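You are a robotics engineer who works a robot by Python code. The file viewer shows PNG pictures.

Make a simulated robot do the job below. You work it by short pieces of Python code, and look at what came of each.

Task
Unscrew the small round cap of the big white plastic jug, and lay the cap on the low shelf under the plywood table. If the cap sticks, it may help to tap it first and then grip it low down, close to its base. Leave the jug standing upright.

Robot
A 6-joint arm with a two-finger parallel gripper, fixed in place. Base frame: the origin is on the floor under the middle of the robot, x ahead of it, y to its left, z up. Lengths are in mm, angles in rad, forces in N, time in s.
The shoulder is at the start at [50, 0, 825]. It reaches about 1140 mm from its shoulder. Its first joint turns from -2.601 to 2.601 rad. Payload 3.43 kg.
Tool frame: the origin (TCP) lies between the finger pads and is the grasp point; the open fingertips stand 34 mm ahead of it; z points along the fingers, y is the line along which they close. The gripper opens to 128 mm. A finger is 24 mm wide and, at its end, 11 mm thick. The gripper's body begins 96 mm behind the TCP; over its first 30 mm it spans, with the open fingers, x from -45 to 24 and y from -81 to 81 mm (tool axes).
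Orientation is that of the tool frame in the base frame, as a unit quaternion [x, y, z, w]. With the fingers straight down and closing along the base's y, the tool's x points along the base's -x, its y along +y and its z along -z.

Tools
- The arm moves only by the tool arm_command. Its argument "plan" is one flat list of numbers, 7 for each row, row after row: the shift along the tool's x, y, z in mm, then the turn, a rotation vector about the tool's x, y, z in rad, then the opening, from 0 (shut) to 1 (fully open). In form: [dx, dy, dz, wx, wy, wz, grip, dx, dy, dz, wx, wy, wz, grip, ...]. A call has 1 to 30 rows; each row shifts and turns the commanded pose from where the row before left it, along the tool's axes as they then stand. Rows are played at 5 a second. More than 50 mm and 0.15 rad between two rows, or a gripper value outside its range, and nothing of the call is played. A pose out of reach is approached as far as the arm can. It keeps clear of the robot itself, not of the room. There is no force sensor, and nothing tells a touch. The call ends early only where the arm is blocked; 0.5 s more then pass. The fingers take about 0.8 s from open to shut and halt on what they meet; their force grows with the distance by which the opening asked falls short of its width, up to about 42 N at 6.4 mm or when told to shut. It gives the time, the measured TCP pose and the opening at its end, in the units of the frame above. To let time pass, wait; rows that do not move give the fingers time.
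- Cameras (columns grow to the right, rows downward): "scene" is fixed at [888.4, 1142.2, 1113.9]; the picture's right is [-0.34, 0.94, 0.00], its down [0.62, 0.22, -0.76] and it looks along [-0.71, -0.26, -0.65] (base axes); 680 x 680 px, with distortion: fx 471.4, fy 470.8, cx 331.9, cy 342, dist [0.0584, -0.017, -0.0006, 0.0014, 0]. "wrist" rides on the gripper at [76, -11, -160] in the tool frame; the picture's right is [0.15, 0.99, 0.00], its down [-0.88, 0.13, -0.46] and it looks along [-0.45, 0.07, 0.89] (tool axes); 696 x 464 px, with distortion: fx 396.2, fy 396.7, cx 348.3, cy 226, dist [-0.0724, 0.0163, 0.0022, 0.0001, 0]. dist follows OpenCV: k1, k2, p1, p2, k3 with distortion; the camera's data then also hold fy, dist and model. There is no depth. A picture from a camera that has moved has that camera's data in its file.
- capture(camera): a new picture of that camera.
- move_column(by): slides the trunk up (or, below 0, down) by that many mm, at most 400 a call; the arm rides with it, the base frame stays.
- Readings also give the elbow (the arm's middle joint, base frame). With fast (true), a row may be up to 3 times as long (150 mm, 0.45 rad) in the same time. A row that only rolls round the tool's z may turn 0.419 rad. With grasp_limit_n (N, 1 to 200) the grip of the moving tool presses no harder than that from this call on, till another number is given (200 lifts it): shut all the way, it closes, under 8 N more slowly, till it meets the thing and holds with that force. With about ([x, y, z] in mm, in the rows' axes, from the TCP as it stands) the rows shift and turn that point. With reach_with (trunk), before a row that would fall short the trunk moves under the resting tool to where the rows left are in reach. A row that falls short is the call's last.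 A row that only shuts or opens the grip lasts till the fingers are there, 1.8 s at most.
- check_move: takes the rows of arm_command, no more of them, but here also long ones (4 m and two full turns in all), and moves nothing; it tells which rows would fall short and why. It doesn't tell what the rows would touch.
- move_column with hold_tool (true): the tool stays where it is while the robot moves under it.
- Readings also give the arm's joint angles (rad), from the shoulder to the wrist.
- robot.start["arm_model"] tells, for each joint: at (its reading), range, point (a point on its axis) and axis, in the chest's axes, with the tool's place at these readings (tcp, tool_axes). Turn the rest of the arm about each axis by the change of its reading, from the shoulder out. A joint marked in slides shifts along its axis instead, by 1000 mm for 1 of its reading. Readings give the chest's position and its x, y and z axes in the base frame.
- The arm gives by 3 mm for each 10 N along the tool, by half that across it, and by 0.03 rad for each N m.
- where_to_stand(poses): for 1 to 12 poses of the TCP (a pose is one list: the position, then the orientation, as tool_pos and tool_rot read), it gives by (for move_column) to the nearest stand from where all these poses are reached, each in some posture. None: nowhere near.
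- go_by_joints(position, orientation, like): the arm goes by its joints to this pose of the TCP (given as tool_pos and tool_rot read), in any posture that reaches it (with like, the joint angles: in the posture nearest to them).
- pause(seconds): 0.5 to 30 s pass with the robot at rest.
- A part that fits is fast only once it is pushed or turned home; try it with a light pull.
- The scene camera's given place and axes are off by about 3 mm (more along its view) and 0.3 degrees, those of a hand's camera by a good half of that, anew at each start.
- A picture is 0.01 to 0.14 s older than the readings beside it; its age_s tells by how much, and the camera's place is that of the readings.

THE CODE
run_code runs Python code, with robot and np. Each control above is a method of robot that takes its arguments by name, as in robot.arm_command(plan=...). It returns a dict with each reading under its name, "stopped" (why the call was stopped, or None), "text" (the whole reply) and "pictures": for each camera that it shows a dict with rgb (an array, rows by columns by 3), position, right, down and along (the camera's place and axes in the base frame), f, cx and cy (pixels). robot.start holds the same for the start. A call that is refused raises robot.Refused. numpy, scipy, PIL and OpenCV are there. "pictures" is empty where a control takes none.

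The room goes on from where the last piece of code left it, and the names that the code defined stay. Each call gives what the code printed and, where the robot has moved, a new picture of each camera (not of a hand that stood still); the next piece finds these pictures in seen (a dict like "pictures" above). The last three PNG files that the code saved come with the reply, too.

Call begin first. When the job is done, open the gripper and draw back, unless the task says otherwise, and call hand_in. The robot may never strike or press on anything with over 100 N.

Request:
begin()

```text
The code runs in /workdir/runs/start0.
t: 0.0
tool_pos: [51.5, 590.5, 606.6]
tool_rot: [0.0, 1.0, 0.0, 0.0]
finger_gap: 128.2
joint angles: [-1.567, 1.62, 0.0, 0.072, 0.0, -1.618, 1.567]
elbow: [51.9, 489.2, 848.6]
trunk travel left (down, up): [-300.0, 410.0]
chest position: [0.2, -0.1, 826.1]
chest axes: [[1.0, -0.0002, 0.0002], [0.0002, 1.0, -0.0001], [-0.0002, 0.0001, 1.0]]
at 0 s; pictures: scene, wrist
```

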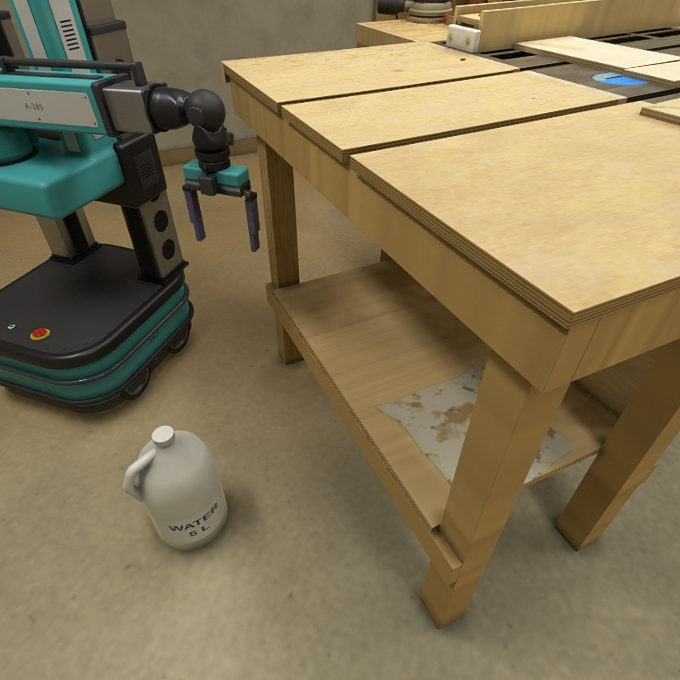

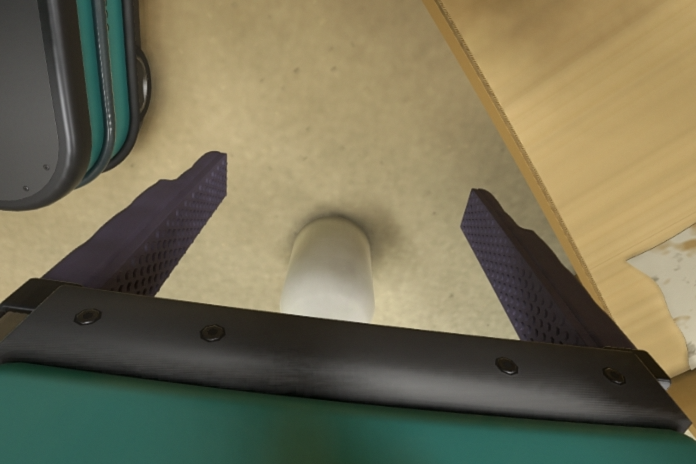

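```python
s=robot.start
for k,v in s.items():
    if k=='pictures':
        for c,p in v.items():
            print(c,{a:(b if a!='rgb' else b.shape) for a,b in p.items()})
    else: print(k,':',v)
import os; print(os.listdir('.'))
print([m for m in dir(robot) if not m.startswith('_')])
```

```text
stopped : None
text : t: 0.0
tool_pos: [51.5, 590.5, 606.6]
tool_rot: [0.0, 1.0, 0.0, 0.0]
finger_gap: 128.2
joint angles: [-1.567, 1.62, 0.0, 0.072, 0.0, -1.618, 1.567]
elbow: [51.9, 489.2, 848.6]
trunk travel left (down, up): [-300.0, 410.0]
chest position: [0.2, -0.1, 826.1]
chest axes: [[1.0, -0.0002, 0.0002], [0.0002, 1.0, -0.0001], [-0.0002, 0.0001, 1.0]]
t : 0.0
tool_pos : [51.5, 590.5, 606.6]
tool_rot : [0.0, 1.0, 0.0, 0.0]
finger_gap : 128.2
joint angles : [-1.567, 1.62, 0.0, 0.072, 0.0, -1.618, 1.567]
elbow : [51.9, 489.2, 848.6]
trunk travel left (down, up) : [-300.0, 410.0]
chest position : [0.2, -0.1, 826.1]
chest axes : [[1.0, -0.0002, 0.0002], [0.0002, 1.0, -0.0001], [-0.0002, 0.0001, 1.0]]
scene {'position': array([ 888.4, 1142.2, 1113.9]), 'right': array([-0.3392,  0.9407,  0.    ]), 'down': array([ 0.6156,  0.222 , -0.7562]), 'along': array([-0.7113, -0.2565, -0.6544]), 'f': 471.4, 'cx': 331.9, 'cy': 342.0, 'fy': 470.8, 'dist': array([ 0.0584, -0.017 , -0.0006,  0.0014,  0.    ]), 'model': 'radial', 'age_s': 0.023, 'rgb': (680, 680, 3)}
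wrist {'position': array([-24.2, 579.8, 767.3]), 'right': array([-1.460e-01,  9.893e-01, -3.000e-04]), 'down': array([0.8807, 0.13  , 0.4553]), 'along': array([ 0.4505,  0.0662, -0.8903]), 'f': 396.2, 'cx': 348.3, 'cy': 226.0, 'fy': 396.7, 'dist': array([-0.0724,  0.0163,  0.0022,  0.0001,  0.    ]), 'model': 'radial', 'age_s': 0.043, 'rgb': (464, 696, 3)}
arm_model : {'at': [-1.56748, 1.61879, 0.0, 0.07208, 0.00035, -1.61862, 1.56661], 'range': [[-2.56563, 2.56563], [0.66323, 2.40855], [0.0, 0.0], [0.0, 0.38397], [-2.86234, 2.86234], [-2.00713, 2.00713], [-3.00197, 3.00197]], 'point': [[50.2, 0.0, -129.9], [50.2, -0.1, 0.1], [51.5, 399.5, 19.4], [51.8, 491.5, 23.8], [51.8, 491.5, 23.8], [52.2, 591.3, 28.6], [52.1, 591.4, -36.4]], 'axis': [[-0.0002, 0.0001, -1.0], [1.0, -0.0034, -0.0002], [0.0, 0.0, 0.0], [0.0034, 0.9988, 0.0481], [0.0034, 0.9988, 0.0481], [1.0, -0.0033, -0.0006], [-0.0006, 0.0003, -1.0]], 'slides': [False, False, False, True, False, False, False], 'tcp': [52.0, 591.4, -217.4], 'tool_axes': [[-1.0, -0.0009, 0.0006], [-0.0009, 1.0, 0.0003], [-0.0006, 0.0003, -1.0]]}
['now.json', '.link', '.new', '.mark', '.shown', 'printed.txt', 'pics']
['Refused', 'start']
at 0 s; pictures: none, as the robot has not moved
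```

```python
import cv2
from PIL import Image
from scipy.spatial.transform import Rotation as R
np.set_printoptions(precision=3,suppress=True,linewidth=150)
def K(p): return np.array([[p['f'],0,p['cx']],[0,p.get('fy',p['f']),p['cy']],[0,0,1.]])
def ray(p,u,v):
    x=cv2.undistortPoints(np.array([[[u,v]]],float),K(p),np.array(p['dist'],float))[0,0]
    d=x[0]*np.array(p['right'])+x[1]*np.array(p['down'])+np.array(p['along'])
    return np.array(p['position'],float),d/np.linalg.norm(d)
def onz(p,u,v,z):
    o,d=ray(p,u,v); return o+d*(z-o[2])/d[2]
def proj(p,X):
    X=np.atleast_2d(np.array(X,float))-p['position']
    c=np.stack([X@p['right'],X@p['down'],X@p['along']],1)
    return cv2.projectPoints(c,np.zeros(3),np.zeros(3),K(p),np.array(p['dist'],float))[0][:,0]
def tri(obs):
    A=np.zeros((3,3));b=np.zeros(3);rs=[]
    for p,u,v in obs:
        o,d=ray(p,u,v);M=np.eye(3)-np.outer(d,d);A+=M;b+=M@o;rs.append((M,o))
    X=np.linalg.solve(A,b)
    return X,[round(float(np.linalg.norm(M@(X-o))),1) for M,o in rs]
def crop(p,box,name,sc=4):
    im=Image.fromarray(p['rgb']).crop(box); im=im.resize((im.width*sc,im.height*sc),Image.BICUBIC); im.save(name)
S0=s['pictures']['scene'];W0=s['pictures']['wrist']
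crop(S0,(100,400,260,570),'a.png',5)
crop(S0,(240,220,680,660),'b.png',2)
for z in (280,300,320,340,360): print(z,onz(S0,163,435,z))
print('jug base',onz(S0,192,528,0), onz(W0,332,250,0))
for n,(u,v) in dict(leg1=(441,628),leg2=(286,364),leg3=(577,550)).items(): print(n,onz(S0,u,v,0))
```

```text
280 [400.178 573.319 280.   ]
300 [411.887 586.963 300.   ]
320 [423.597 600.607 320.   ]
340 [435.306 614.251 340.   ]
360 [447.015 627.895 360.   ]
jug base [453.07  619.103   0.   ] [429.189 609.468   0.   ]
leg1 [ 463.319 1231.362    0.   ]
leg2 [-160.559  596.809    0.   ]
leg3 [ 187.24 1501.8     0.  ]
at 0 s; pictures: a.png, b.png
```

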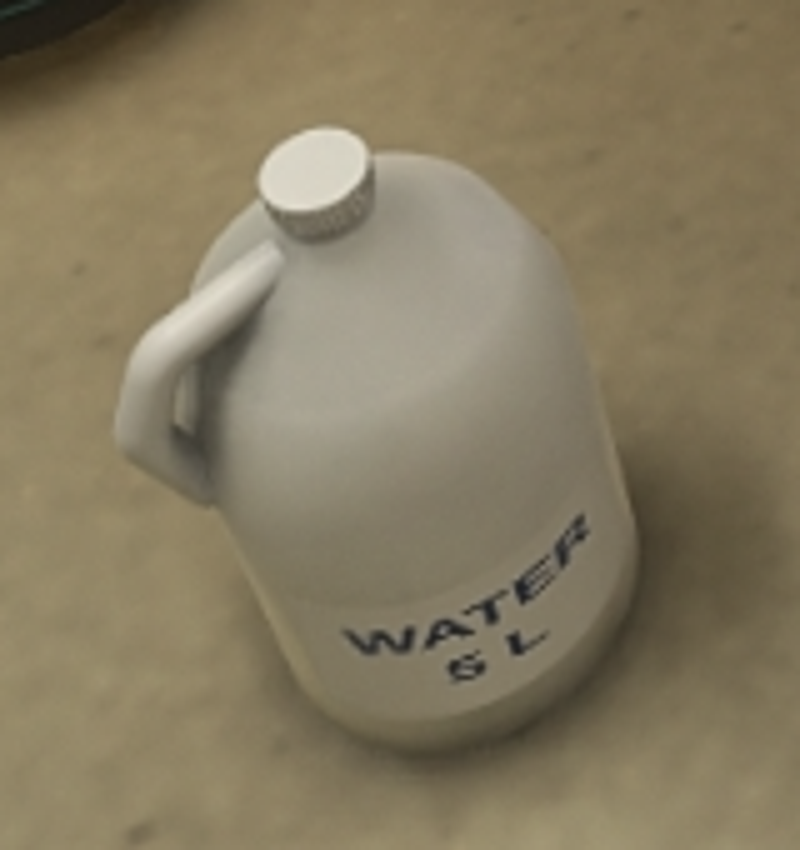

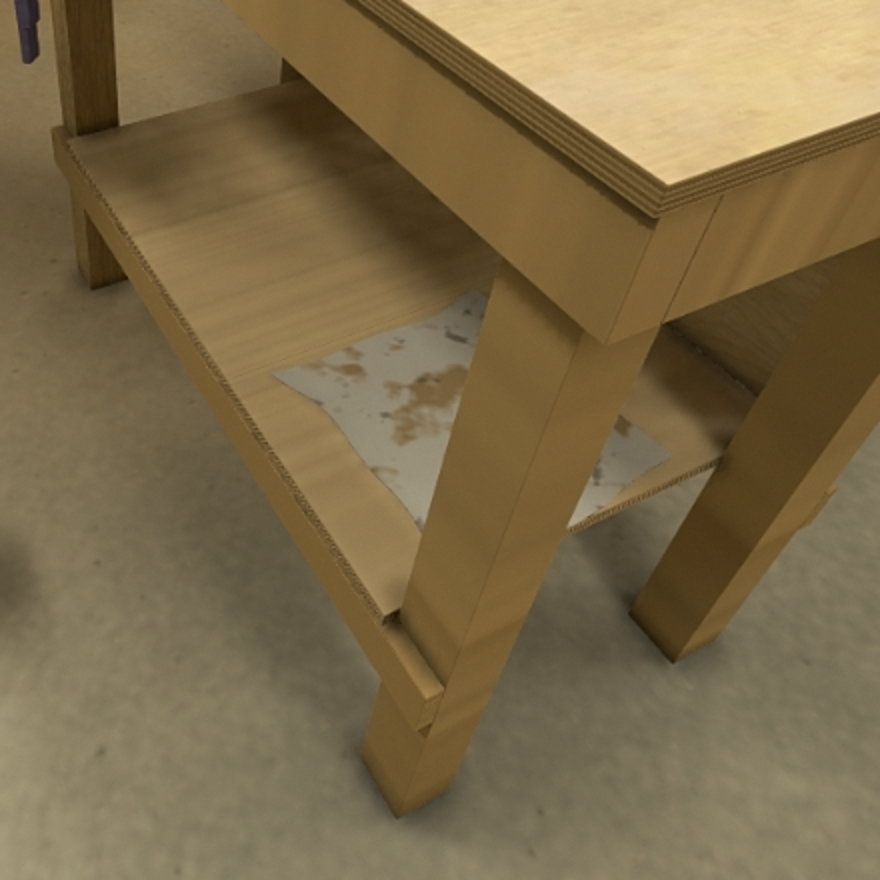

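```python
cur={'r':s}
def pose():
    r=cur['r']; return np.array(r['tool_pos'],float),R.from_quat(r['tool_rot'])
def rows_to(p0,R0,p1,R1,grip,step=40,astep=0.12):
    p1=np.array(p1,float); rv=(R0.inv()*R1).as_rotvec()
    n=max(1,int(np.ceil(max(np.linalg.norm(p1-p0)/step,np.linalg.norm(rv)/astep))))
    rows=[];Rc=R0
    for i in range(n):
        d=Rc.inv().apply((p1-p0)/n); rows.append([*d,*(rv/n),grip]); Rc=Rc*R.from_rotvec(rv/n)
    return rows
def show(r):
    print('t',r['t'],'pos',r['tool_pos'],'rot',r['tool_rot'],'gap',r['finger_gap'],'q',r['joint angles'],'stopped',r['stopped'])
def play(rows,**kw):
    for i in range(0,len(rows),30):
        r=robot.arm_command(plan=[float(x) for row in rows[i:i+30] for x in row],**kw); cur['r']=r
        if r['stopped']: break
    show(r); return r
def goto(p,Rt,grip,step=40,astep=0.12,**kw):
    p0,R0=pose(); return play(rows_to(p0,R0,p,Rt,grip,step,astep),**kw)
def check(p,Rt,grip=1):
    p0,R0=pose(); rows=rows_to(p0,R0,p,Rt,grip)
    print(robot.check_move(plan=[float(x) for row in rows for x in row])['text'])
RD=R.from_quat([0,1,0,0])
def yaw(deg): return R.from_euler('z',deg,degrees=True)*RD
check([400,600,480],RD)
r=goto([400,600,480],RD,1)
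print(r['text']); print(r['pictures'].keys())
```

```text
every row is in reach
t 2.5 pos [401.2, 600.2, 478.7] rot [-0.001, 1.0, 0.0, -0.001] gap 128.2 q [-1.04, 1.428, 0.0, 0.183, 0.002, -1.429, 1.038] stopped None
t: 2.5
tool_pos: [401.2, 600.2, 478.7]
tool_rot: [-0.001, 1.0, 0.0, -0.001]
finger_gap: 128.2
joint angles: [-1.04, 1.428, 0.0, 0.183, 0.002, -1.429, 1.038]
elbow: [353.1, 513.5, 737.0]
joints allow a turn about the tool's z of: [1.92, -4.014]
trunk travel left (down, up): [-300.0, 410.0]
chest position: [0.2, -0.2, 826.2]
chest axes: [[1.0, -0.0002, 0.0002], [0.0002, 1.0, 0.0], [-0.0002, 0.0, 1.0]]
dict_keys([])
at 3 s; pictures: scene, wrist
```

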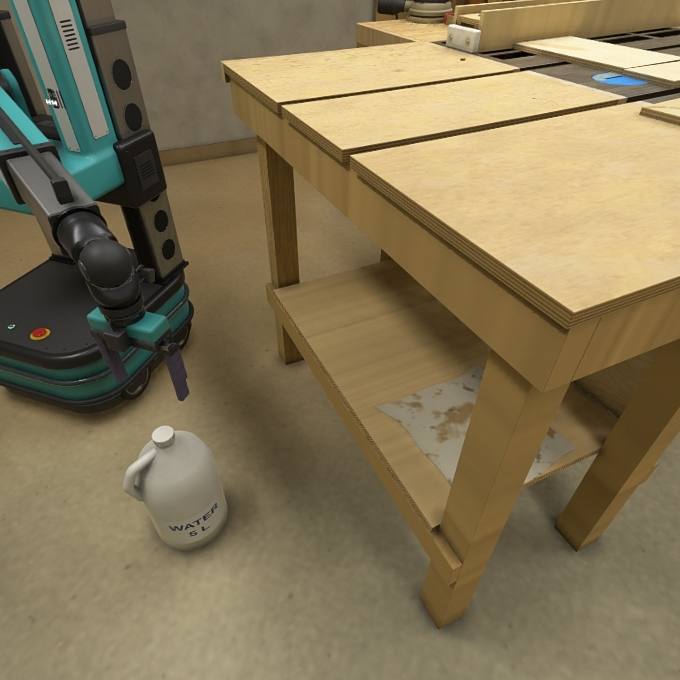

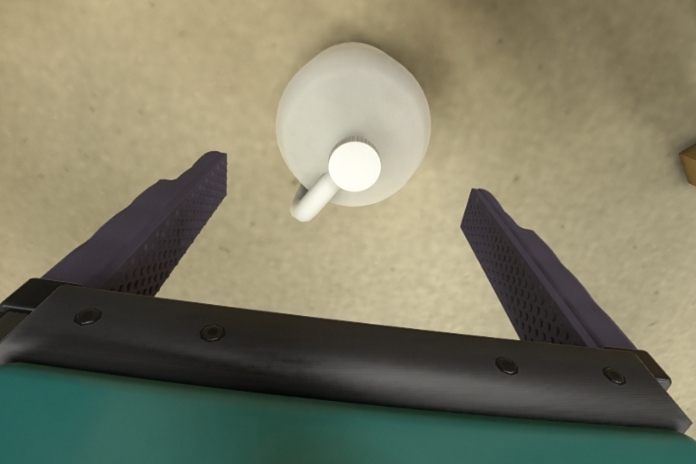

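```python
W1=seen['wrist'];S1=seen['scene']
crop(W1,(270,30,440,230),'a.png',5)
crop(S1,(140,415,190,465),'b.png',16)
print(tri([(W1,354.5,166),(S1,163.0,433.8)]))
```

```text
(array([427.345, 607.419, 331.606]), [0.8, 0.8])
at 3 s; pictures: a.png, b.png
```

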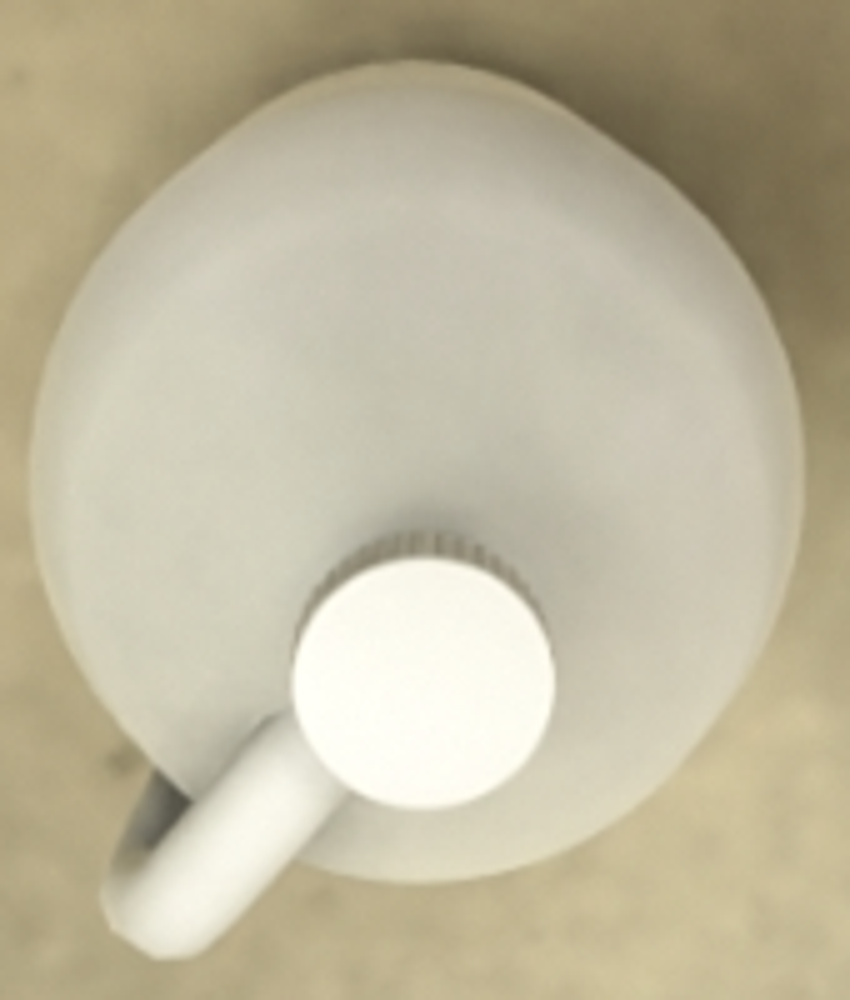

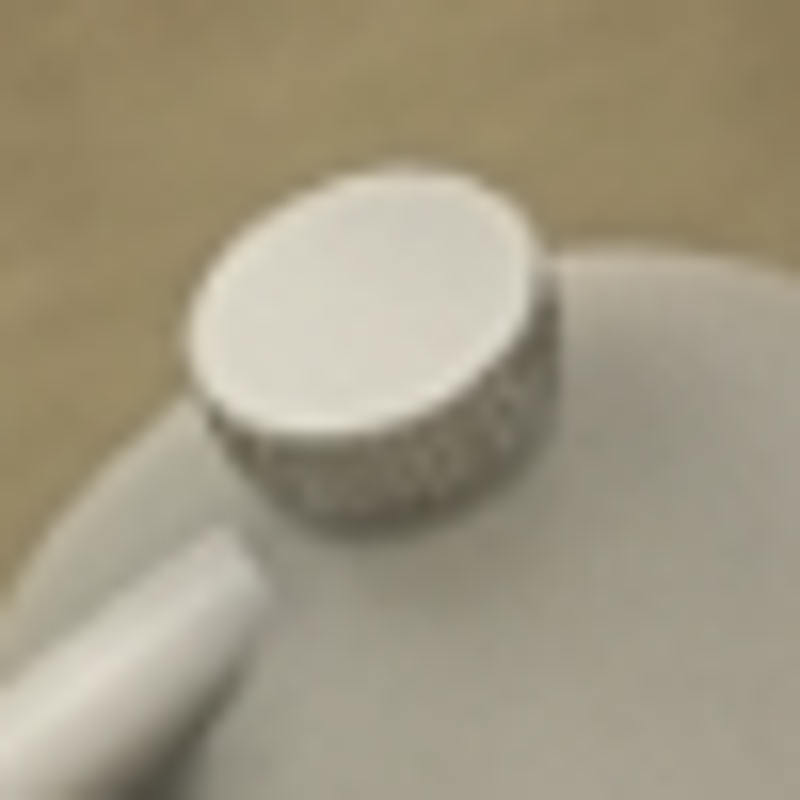

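```python
views=[]
def cap(c='wrist'): return robot.capture(camera=c)['pictures'][c]
C=np.array([427.3,607.4,331.6])
for y in (0,-90,):
    goto([C[0],C[1],400],yaw(y),1)
    p=cap();views.append(p);Image.fromarray(p['rgb']).save(f'v{len(views)}.png')
```

```text
t 3.5 pos [428.3, 605.9, 400.0] rot [0.0, 1.0, 0.0, -0.001] gap 128.2 q [-1.012, 1.326, 0.0, 0.216, 0.002, -1.328, 1.012] stopped None
t 6.7 pos [425.9, 609.4, 400.9] rot [0.707, 0.707, 0.001, 0.001] gap 128.2 q [-1.019, 1.328, 0.0, 0.216, -0.002, -1.325, 2.592] stopped None
at 7 s; pictures: scene, wrist, v1.png, v2.png
```

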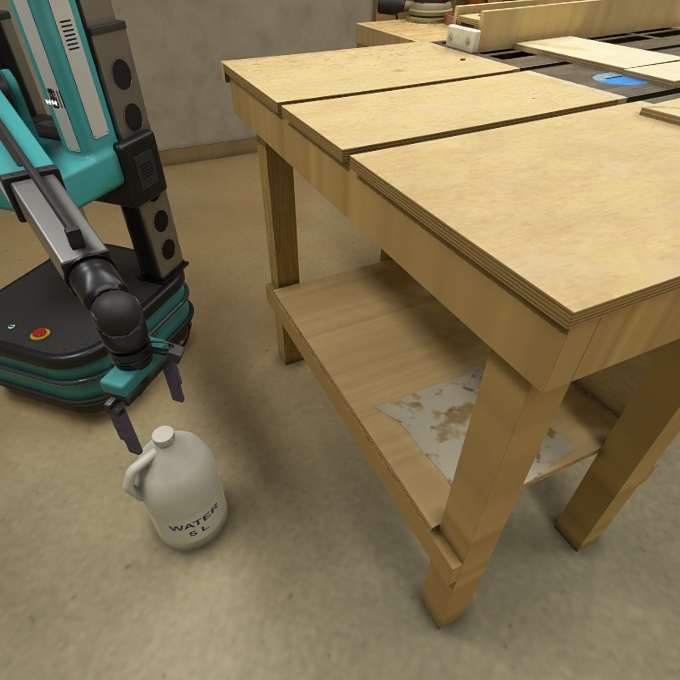

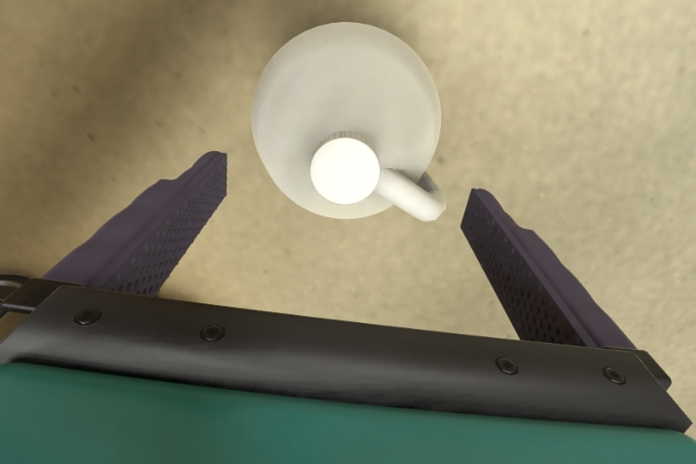

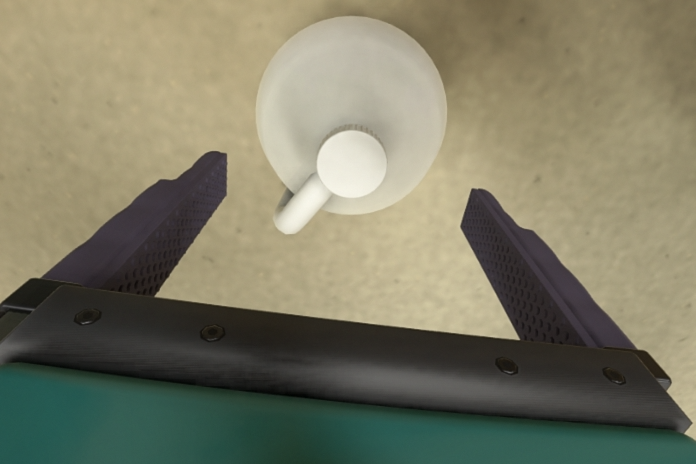

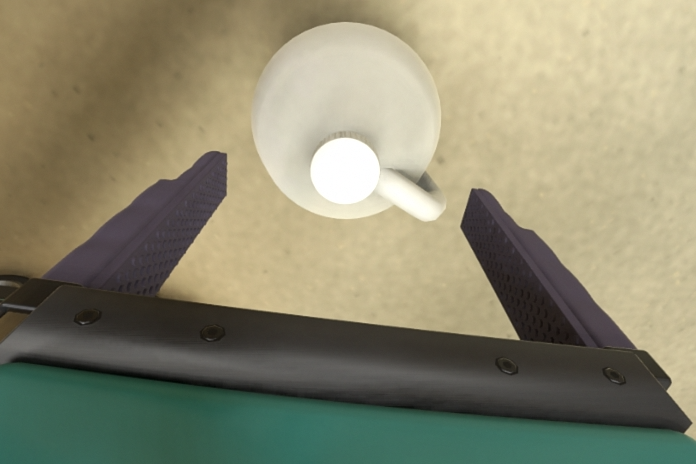

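```python
Rt=R.from_euler('z',30,degrees=True)*R.from_euler('y',-40,degrees=True)*RD
h=np.array([np.cos(np.radians(30)),np.sin(np.radians(30)),0])
P=C-70*h+np.array([0,0,35])
goto([C[0]-20,C[1]-10,420],yaw(30),1)
check(P,Rt)
goto(P,Rt,1)
p=cap();views.append(p);crop(p,(250,130,470,330),'a.png',4)
```

```text
t 10.7 pos [406.9, 597.6, 422.3] rot [-0.26, 0.966, -0.002, 0.001] gap 128.2 q [-1.033, 1.349, 0.0, 0.194, -0.005, -1.349, 0.51] stopped None
every row is in reach
t 12.4 pos [367.2, 572.3, 365.9] rot [-0.239, 0.907, 0.09, 0.334] gap 128.2 q [-1.222, 1.094, 0.0, 0.072, -0.745, -0.661, 1.206] stopped None
at 12 s; pictures: scene, wrist, a.png
```

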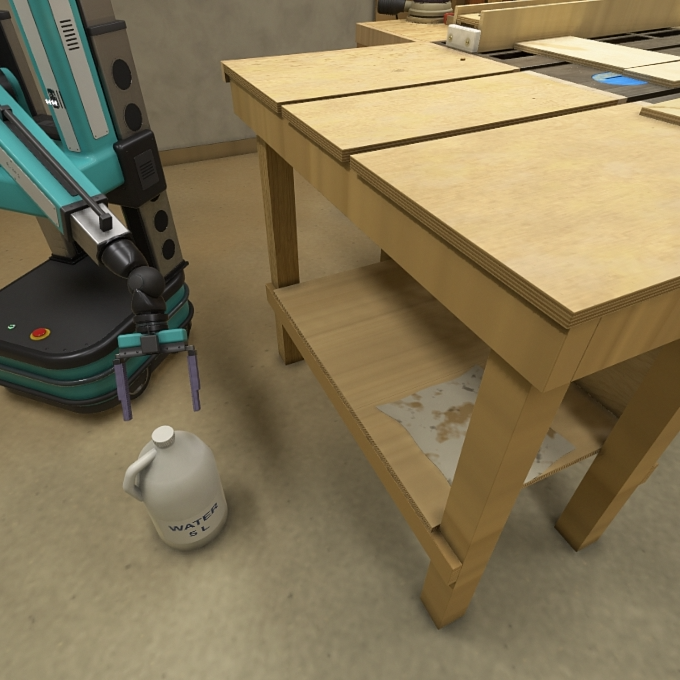

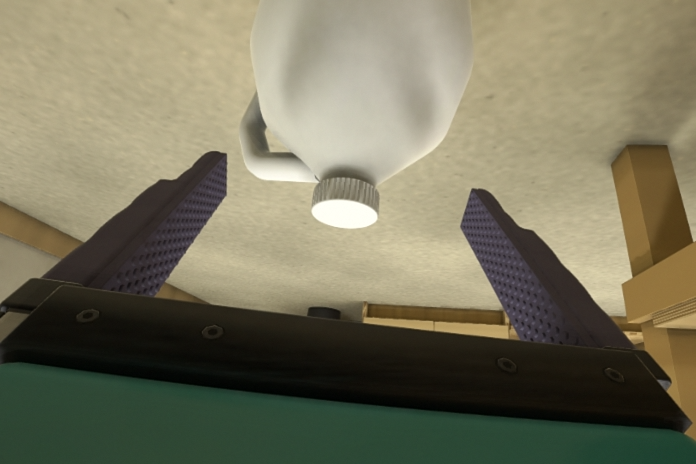

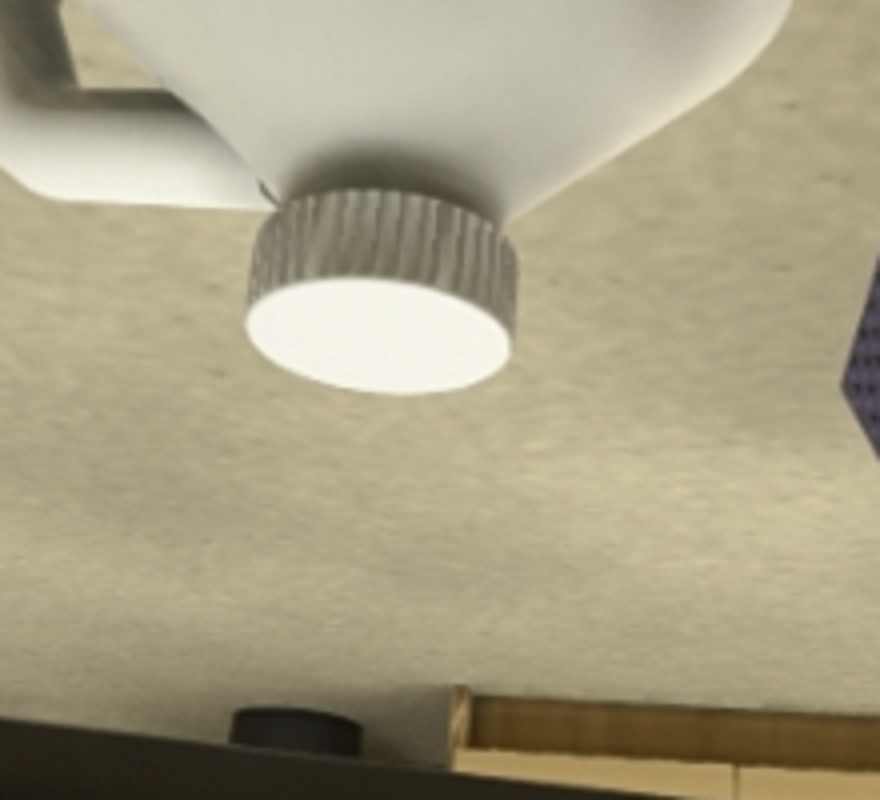

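```python
from scipy.optimize import least_squares
crop(views[0],(300,115,400,215),'a.png',8);crop(views[1],(295,120,395,220),'b.png',8)
obs=[(W1,354.3,166.2),(views[0],351.8,163.6),(views[1],344.5,171),(views[2],344.2,213.5)]
X,e=tri(obs);print(X,e)
print(tri(obs+[(S1,162.5,433.7)]))
p=views[2]
def circ(c,r,z,n=100):
    a=np.linspace(0,2*np.pi,n);return np.stack([c[0]+r*np.cos(a),c[1]+r*np.sin(a),np.full(n,z)],1)
def overlay(p,curves,box,sc,name):
    im=np.array(Image.fromarray(p['rgb']).crop(box).resize(((box[2]-box[0])*sc,(box[3]-box[1])*sc),Image.BICUBIC))
    for cv in curves:
        uv=(proj(p,cv)+0.5-np.array(box[:2]))*sc-0.5
        cv2.polylines(im,[np.round(uv).astype(np.int32)],False,(255,0,0),1)
    Image.fromarray(im).save(name)
overlay(p,[circ(X,21,X[2]),circ(X,21,X[2]-16)],(280,150,410,250),8,'c.png')
# handle top line in vertical plane through axis
for v,(u,w) in ((views[0],(284,226)),(views[1],(438,214))): print(onz(v,u,w,280),onz(v,u,w,270))
hd=np.array([np.cos(np.radians(-45)),np.sin(np.radians(-45)),0]);n=np.cross(hd,[0,0,1])
for u,w in ((318,182),(290,181),(262,179)):
    o,d=ray(p,u,w);t=((X-o)@n)/(d@n);Y=o+t*d;print((Y-X)@hd,Y[2])
```

```text
[424.401 607.371 336.478] [1.0, 1.0, 1.4, 0.8]
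(array([425.937, 607.337, 334.196]), [0.4, 1.1, 2.9, 1.1, 3.1])
[502.059 565.88  280.   ] [507.373 564.833 270.   ]
[503.722 562.413 280.   ] [506.914 558.096 270.   ]
19.975979897744534 312.806524304936
39.580552298050264 312.0472146203662
60.00236396693903 310.4417118116987
at 12 s; pictures: a.png, b.png, c.png
```

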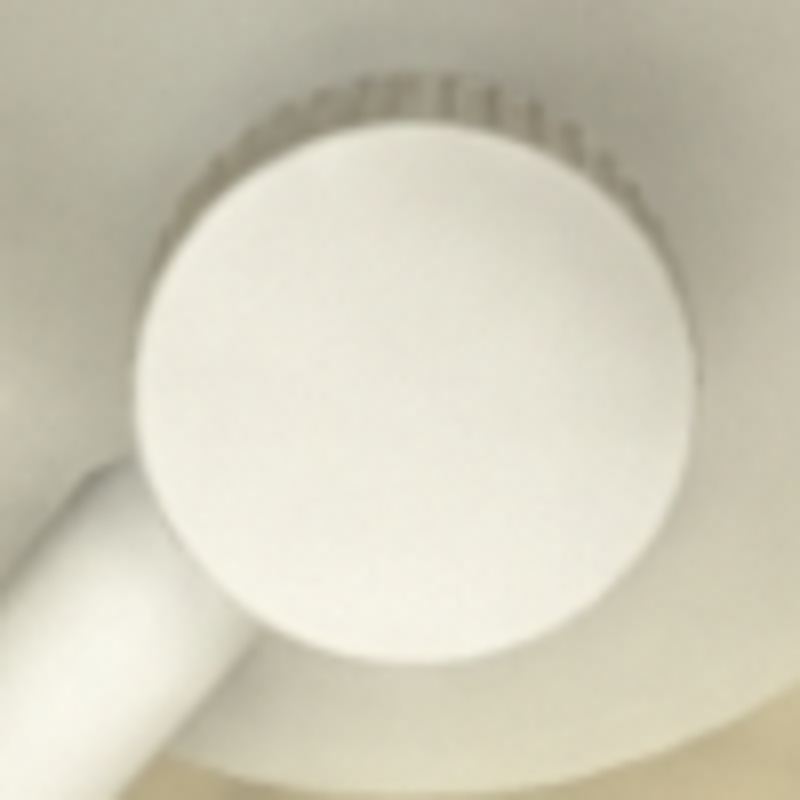

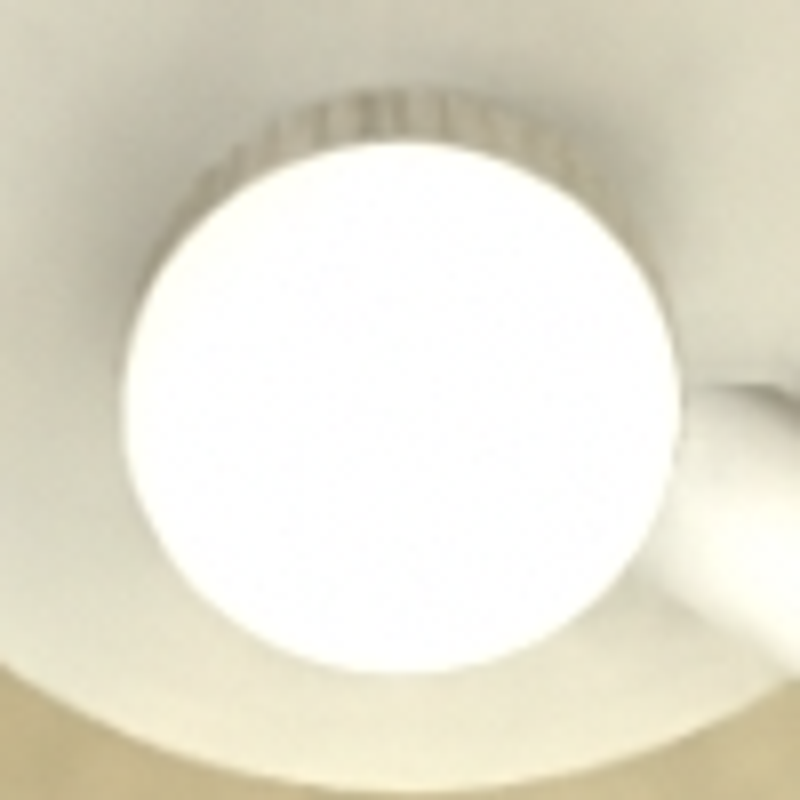

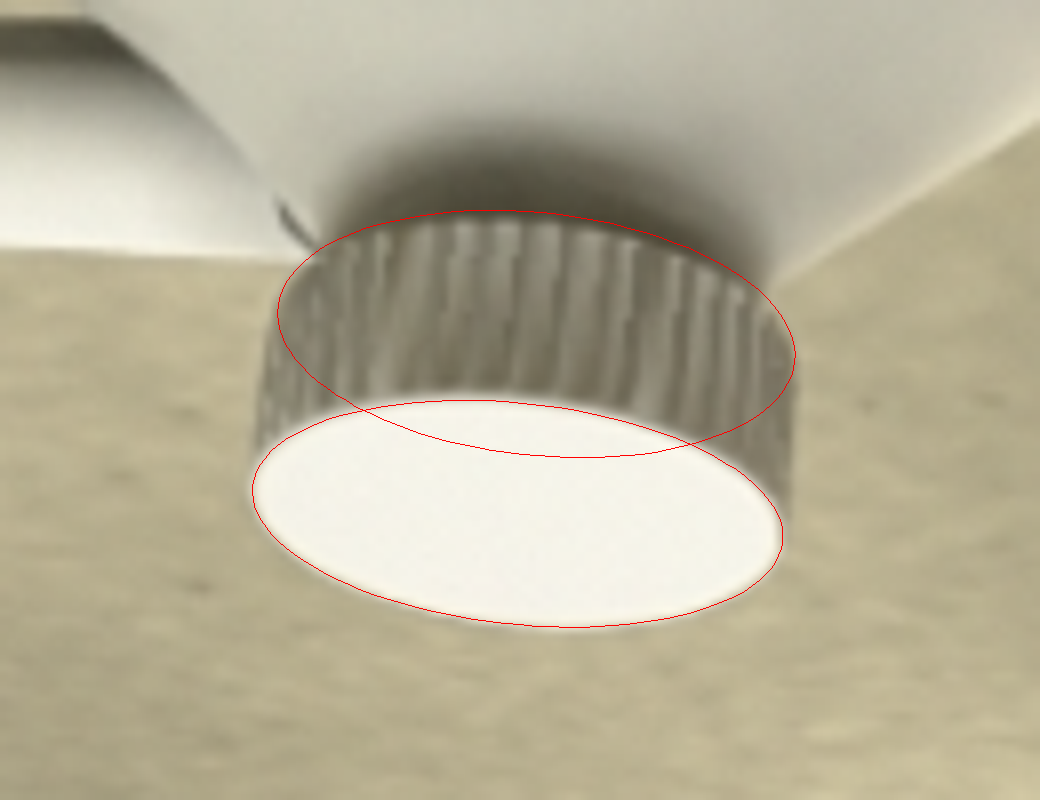

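```python
goto([400,595,410],yaw(30),1)
for y in (90,180):
    goto([425,607.4,390],yaw(y),1,astep=0.14)
    p=cap();views.append(p)
crop(views[3],(295,120,395,220),'a.png',8);crop(views[4],(295,120,395,220),'b.png',8)
```

```text
t 14.1 pos [401.0, 596.0, 410.6] rot [-0.26, 0.966, -0.002, -0.004] gap 128.2 q [-1.037, 1.332, 0.0, 0.194, 0.003, -1.34, 0.51] stopped None
t 16.1 pos [423.7, 607.6, 387.0] rot [0.709, -0.705, 0.0, 0.001] gap 128.2 q [-1.018, 1.311, 0.0, 0.218, 0.0, -1.314, -0.559] stopped None
t 18.9 pos [425.3, 607.6, 391.6] rot [1.0, -0.001, 0.003, -0.001] gap 128.2 q [-1.018, 1.314, 0.0, 0.216, -0.002, -1.311, -2.122] stopped None
at 19 s; pictures: scene, wrist, a.png, b.png
```

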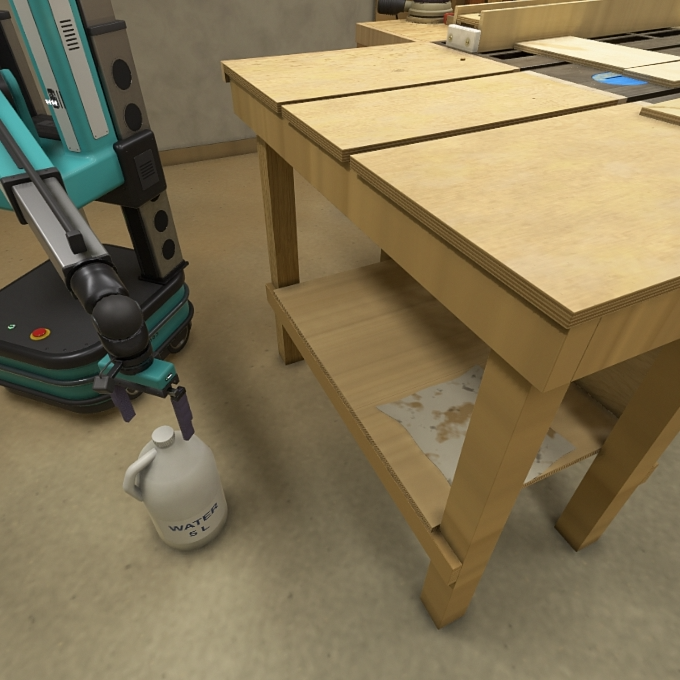

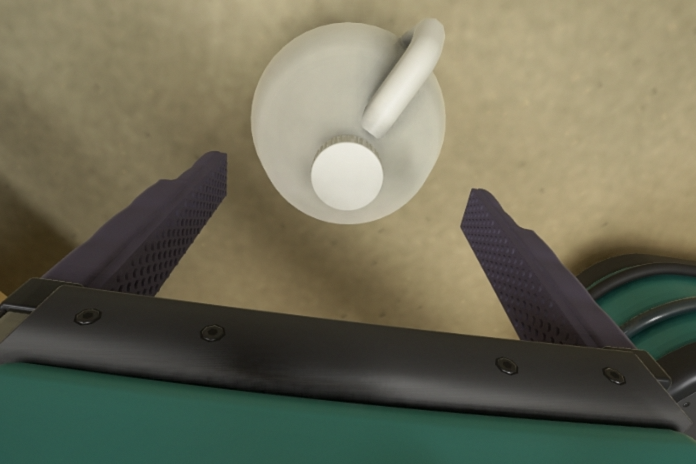

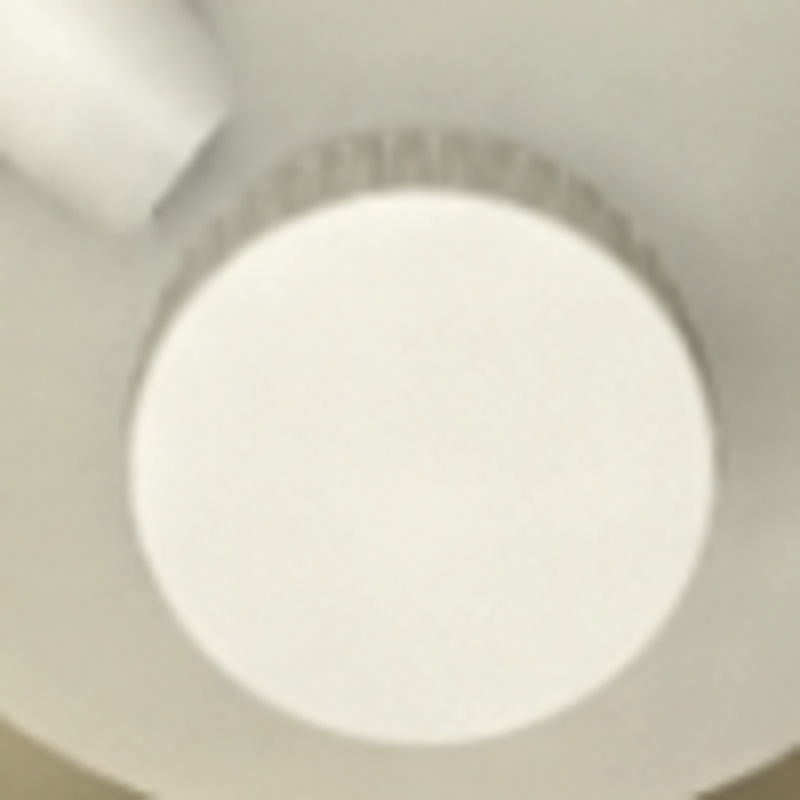

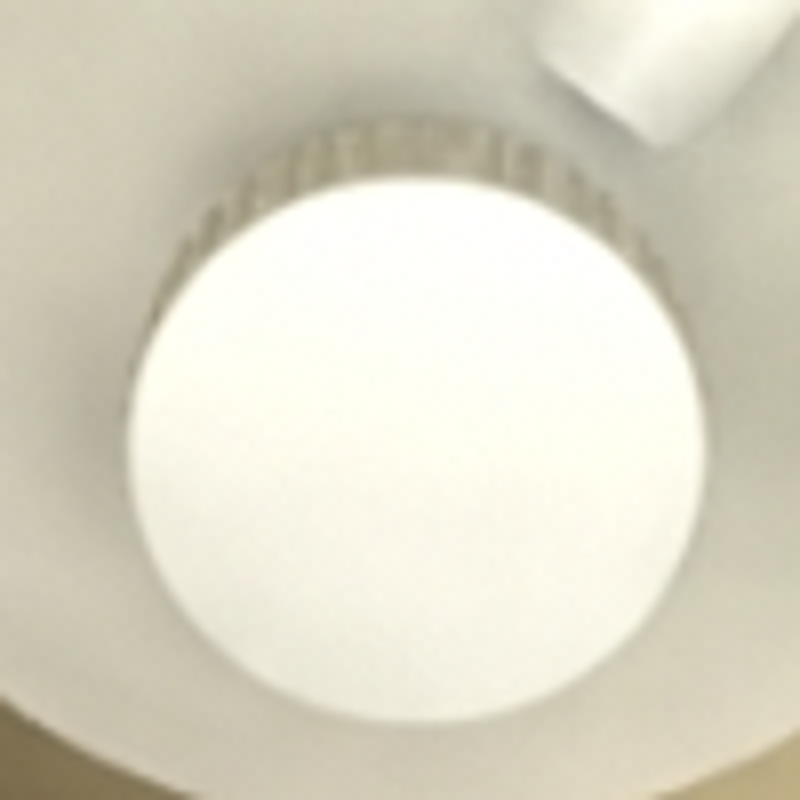

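```python
def cpx(x,y,box,sc): return (box[0]+x/sc-0.5,box[1]+y/sc-0.5)
obs=[(W1,354.3,166.2),(views[0],*cpx(415,392,(300,115),8)),(views[1],*cpx(401,407,(295,120),8)),(views[2],344.2,213.5),
     (views[3],*cpx(421,467,(295,120),8)),(views[4],*cpx(417,449,(295,120),8))]
X,e=tri(obs);print(X,e)
for p,u,v in obs: print(onz(p,u,v,X[2]),p['position'])
print(tri(obs[1:3]+obs[4:]))
```

```text
[424.598 607.413 336.142] [0.9, 0.7, 1.4, 0.6, 0.2, 0.4]
[425.487 607.623 336.142] [326.8 588.2 637.7]
[424.925 608.044 336.142] [352.7 595.3 561.1]
[423.446 606.673 336.142] [413.9 683.9 561.4]
[423.402 606.667 336.142] [233.4 482.6 439.8]
[424.575 607.575 336.142] [435.9 531.  548.1]
[424.952 607.243 336.142] [500.9 616.8 551. ]
(array([424.451, 607.386, 336.73 ]), [0.7, 1.1, 0.2, 0.7])
at 19 s; pictures: none, as the robot has not moved
```

```python
C=np.array([424.6,607.4,336.2])
cmd={'p':pose()[0].copy(),'R':pose()[1]}
res=[]
def mv(p,Rt,grip,step=40,astep=0.12,extra=0,**kw):
    rows=rows_to(cmd['p'],cmd['R'],p,Rt,grip,step,astep)+[[0,0,0,0,0,0,grip]]*extra
    r=play(rows,**kw); cmd['p']=np.array(p,float);cmd['R']=Rt
    pm,Rm=pose(); e=np.r_[pm-cmd['p'],np.degrees((Rm*Rt.inv()).as_rotvec())];res.append(e);print('   err',e)
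    return r
for y in (110,40,-30,-100):
    mv([C[0],C[1],392],yaw(y),1,astep=0.3)
mv([C[0],C[1],392],yaw(-100),0)
mv([C[0],C[1],380],yaw(-100),0,step=6)
print(np.mean(res,0))
```

```text
t 20.3 pos [424.8, 607.4, 392.1] rot [0.817, -0.577, -0.005, 0.003] gap 128.2 q [-1.014, 1.316, 0.0, 0.218, 0.009, -1.319, -0.901] stopped None
   err [ 0.2    0.     0.1    0.047  0.666 -0.463]
t 21.9 pos [425.1, 606.2, 392.9] rot [-0.339, 0.941, 0.001, -0.001] gap 128.2 q [-1.016, 1.316, 0.0, 0.216, 0.003, -1.316, 0.321] stopped None
   err [ 0.5   -1.2    0.9    0.068  0.147 -0.376]
t 23.3 pos [423.8, 605.7, 392.7] rot [0.262, 0.965, 0.001, -0.003] gap 128.2 q [-1.014, 1.314, 0.0, 0.216, 0.007, -1.314, 1.543] stopped None
   err [-0.8   -1.7    0.7    0.2    0.302 -0.38 ]
t 24.8 pos [423.9, 606.0, 392.4] rot [0.769, 0.64, -0.002, -0.002] gap 128.2 q [-1.016, 1.314, 0.0, 0.218, 0.003, -1.318, 2.77] stopped None
   err [-0.7   -1.4    0.4    0.028  0.323 -0.462]
t 27.0 pos [423.6, 606.2, 392.5] rot [0.767, 0.642, -0.002, -0.001] gap 0.1 q [-1.018, 1.314, 0.0, 0.218, 0.003, -1.318, 2.765] stopped None
   err [-1.    -1.2    0.5   -0.06   0.249 -0.139]
t 27.7 pos [424.8, 605.9, 380.4] rot [0.767, 0.642, -0.002, -0.001] gap 0.1 q [-1.018, 1.3, 0.0, 0.222, 0.003, -1.302, 2.765] stopped None
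   err [ 0.2   -1.5    0.4   -0.06   0.249 -0.139]
[-0.267 -1.167  0.5    0.037  0.323 -0.327]
at 28 s; pictures: scene, wrist
```

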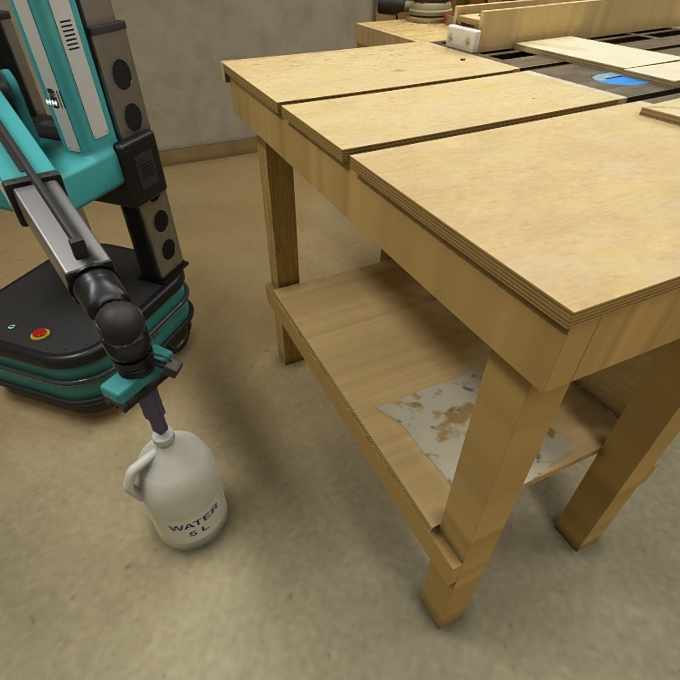

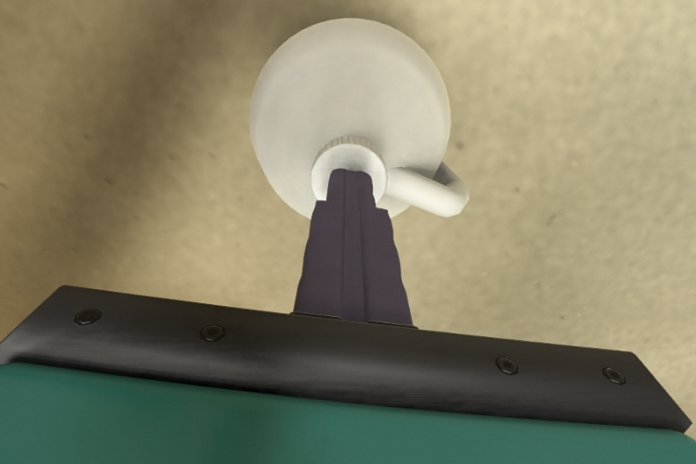

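```python
m=np.mean(res,0); cmd['p']=cmd['p']+m[:3]; cmd['R']=R.from_rotvec(np.radians(m[3:]))*cmd['R']; res=[]
pp=[]
for z in (374,371,369,367,365.5):
    mv([C[0],C[1],z],yaw(-100),0,step=4); p=cap(); pp.append(p)
    if res[-1][2]>2.5: break
mv([C[0],C[1],380],yaw(-100),0,step=8)
ims=[np.array(Image.fromarray(p['rgb']).crop((300,120,400,230)).resize((300,330),Image.BICUBIC)) for p in pp]
Image.fromarray(np.hstack(ims)).save('a.png')
```

```text
t 28.5 pos [425.8, 608.1, 374.3] rot [0.767, 0.642, -0.002, -0.001] gap 0.1 q [-1.018, 1.292, 0.0, 0.223, 0.003, -1.295, 2.765] stopped None
   err [ 1.2    0.7    0.3   -0.06   0.249 -0.139]
t 29.1 pos [425.3, 608.1, 370.3] rot [0.767, 0.642, -0.002, -0.001] gap 0.1 q [-1.018, 1.288, 0.0, 0.225, 0.003, -1.292, 2.765] stopped None
   err [ 0.7    0.7   -0.7   -0.06   0.249 -0.139]
t 29.5 pos [424.6, 608.2, 369.6] rot [0.767, 0.642, -0.002, -0.001] gap 0.1 q [-1.018, 1.286, 0.0, 0.225, 0.003, -1.288, 2.765] stopped None
   err [ 0.     0.8    0.6   -0.06   0.249 -0.139]
t 30.1 pos [425.0, 608.6, 369.3] rot [0.767, 0.642, -0.002, -0.001] gap 0.1 q [-1.018, 1.286, 0.0, 0.227, 0.003, -1.288, 2.765] stopped None
   err [ 0.4    1.2    2.3   -0.06   0.249 -0.139]
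t 30.4 pos [424.8, 608.6, 369.3] rot [0.767, 0.642, -0.002, -0.001] gap 0.1 q [-1.018, 1.285, 0.0, 0.227, 0.003, -1.288, 2.765] stopped None
   err [ 0.2    1.2    3.8   -0.06   0.249 -0.139]
t 31.1 pos [424.6, 608.9, 380.6] rot [0.767, 0.642, -0.002, -0.001] gap 0.1 q [-1.018, 1.3, 0.0, 0.222, 0.003, -1.302, 2.765] stopped None
   err [ 0.     1.5    0.6   -0.06   0.249 -0.139]
at 31 s; pictures: scene, wrist, a.png
```

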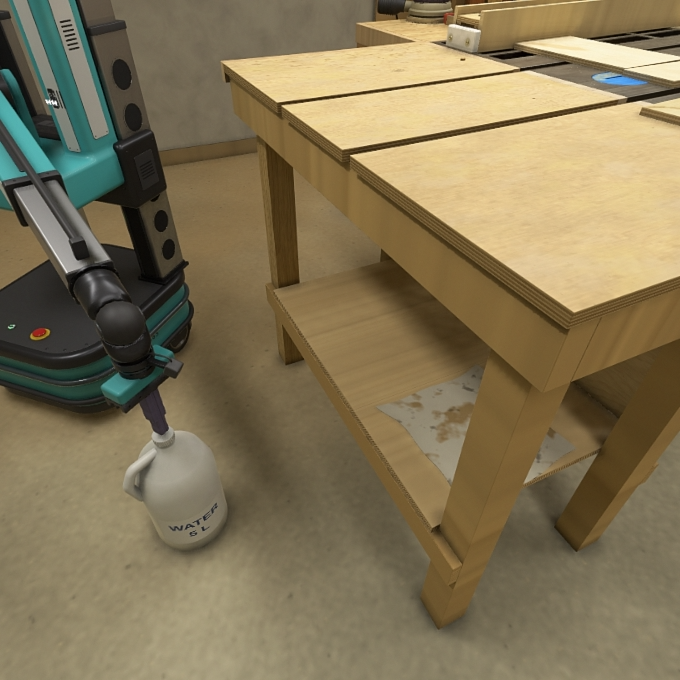

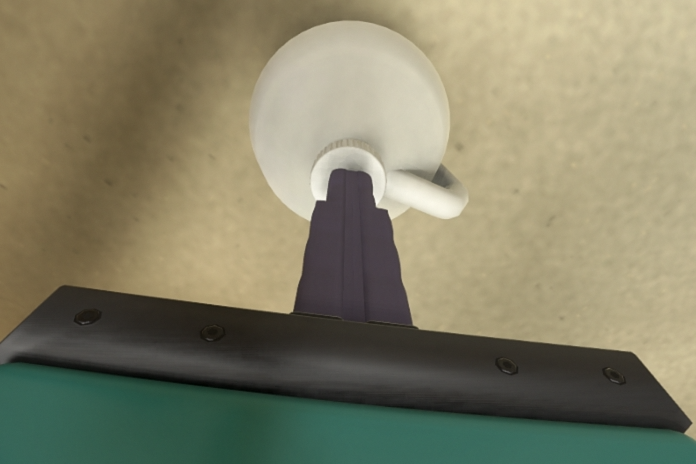

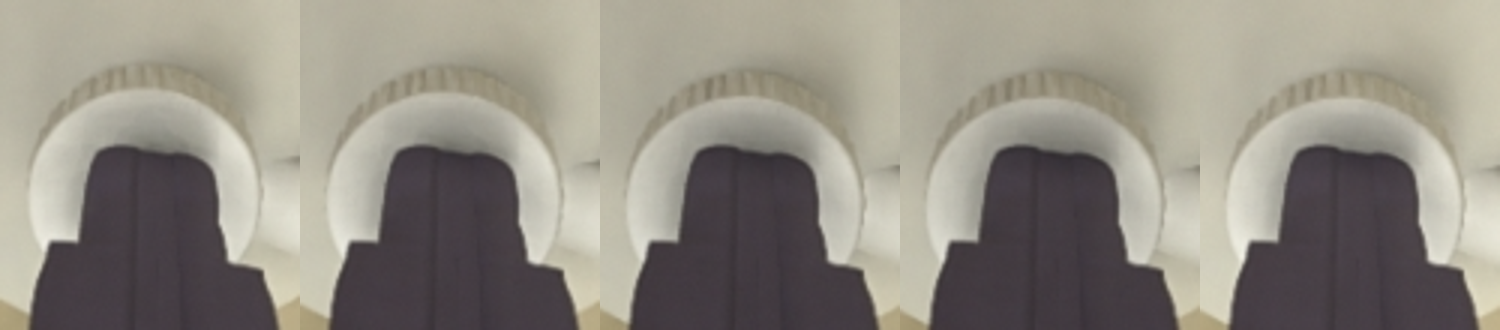

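```python
cmd['p']=cmd['p']+np.array([0.2,0.7,0])
mv([C[0],C[1],380],yaw(-100),0)
tapr=[[0,0,7.5,0,0,0,0],[0,0,7.5,0,0,0,0],[0,0,0,0,0,0,0],[0,0,-15,0,0,0,0],[0,0,0,0,0,0,0]]
play(tapr*2)
mv([C[0],C[1],380],yaw(-100),0.5)
mv([C[0],C[1],353],yaw(-100),0.5,step=8)
p=cap();Wpre=p;Spre=cap('scene');crop(p,(240,100,500,260),'a.png',4);crop(Spre,(110,380,240,510),'b.png',6)
```

```text
t 31.6 pos [425.6, 607.7, 380.3] rot [0.767, 0.642, -0.002, -0.001] gap 0.1 q [-1.018, 1.3, 0.0, 0.222, 0.003, -1.302, 2.765] stopped None
   err [ 1.     0.3    0.3   -0.06   0.249 -0.139]
t 33.8 pos [424.7, 608.3, 380.1] rot [0.767, 0.642, -0.002, -0.001] gap 0.1 q [-1.018, 1.299, 0.0, 0.222, 0.003, -1.302, 2.765] stopped None
t 35.0 pos [425.7, 609.0, 379.3] rot [0.764, 0.645, -0.002, 0.0] gap 64.2 q [-1.016, 1.299, 0.0, 0.223, 0.002, -1.302, 2.756] stopped None
   err [ 1.1    1.6   -0.7   -0.147  0.176  0.345]
t 36.2 pos [425.0, 607.7, 352.9] rot [0.764, 0.645, -0.002, 0.0] gap 64.2 q [-1.018, 1.265, 0.0, 0.23, 0.002, -1.269, 2.756] stopped None
   err [ 0.4    0.3   -0.1   -0.147  0.176  0.345]
at 36 s; pictures: scene, wrist, a.png, b.png
```

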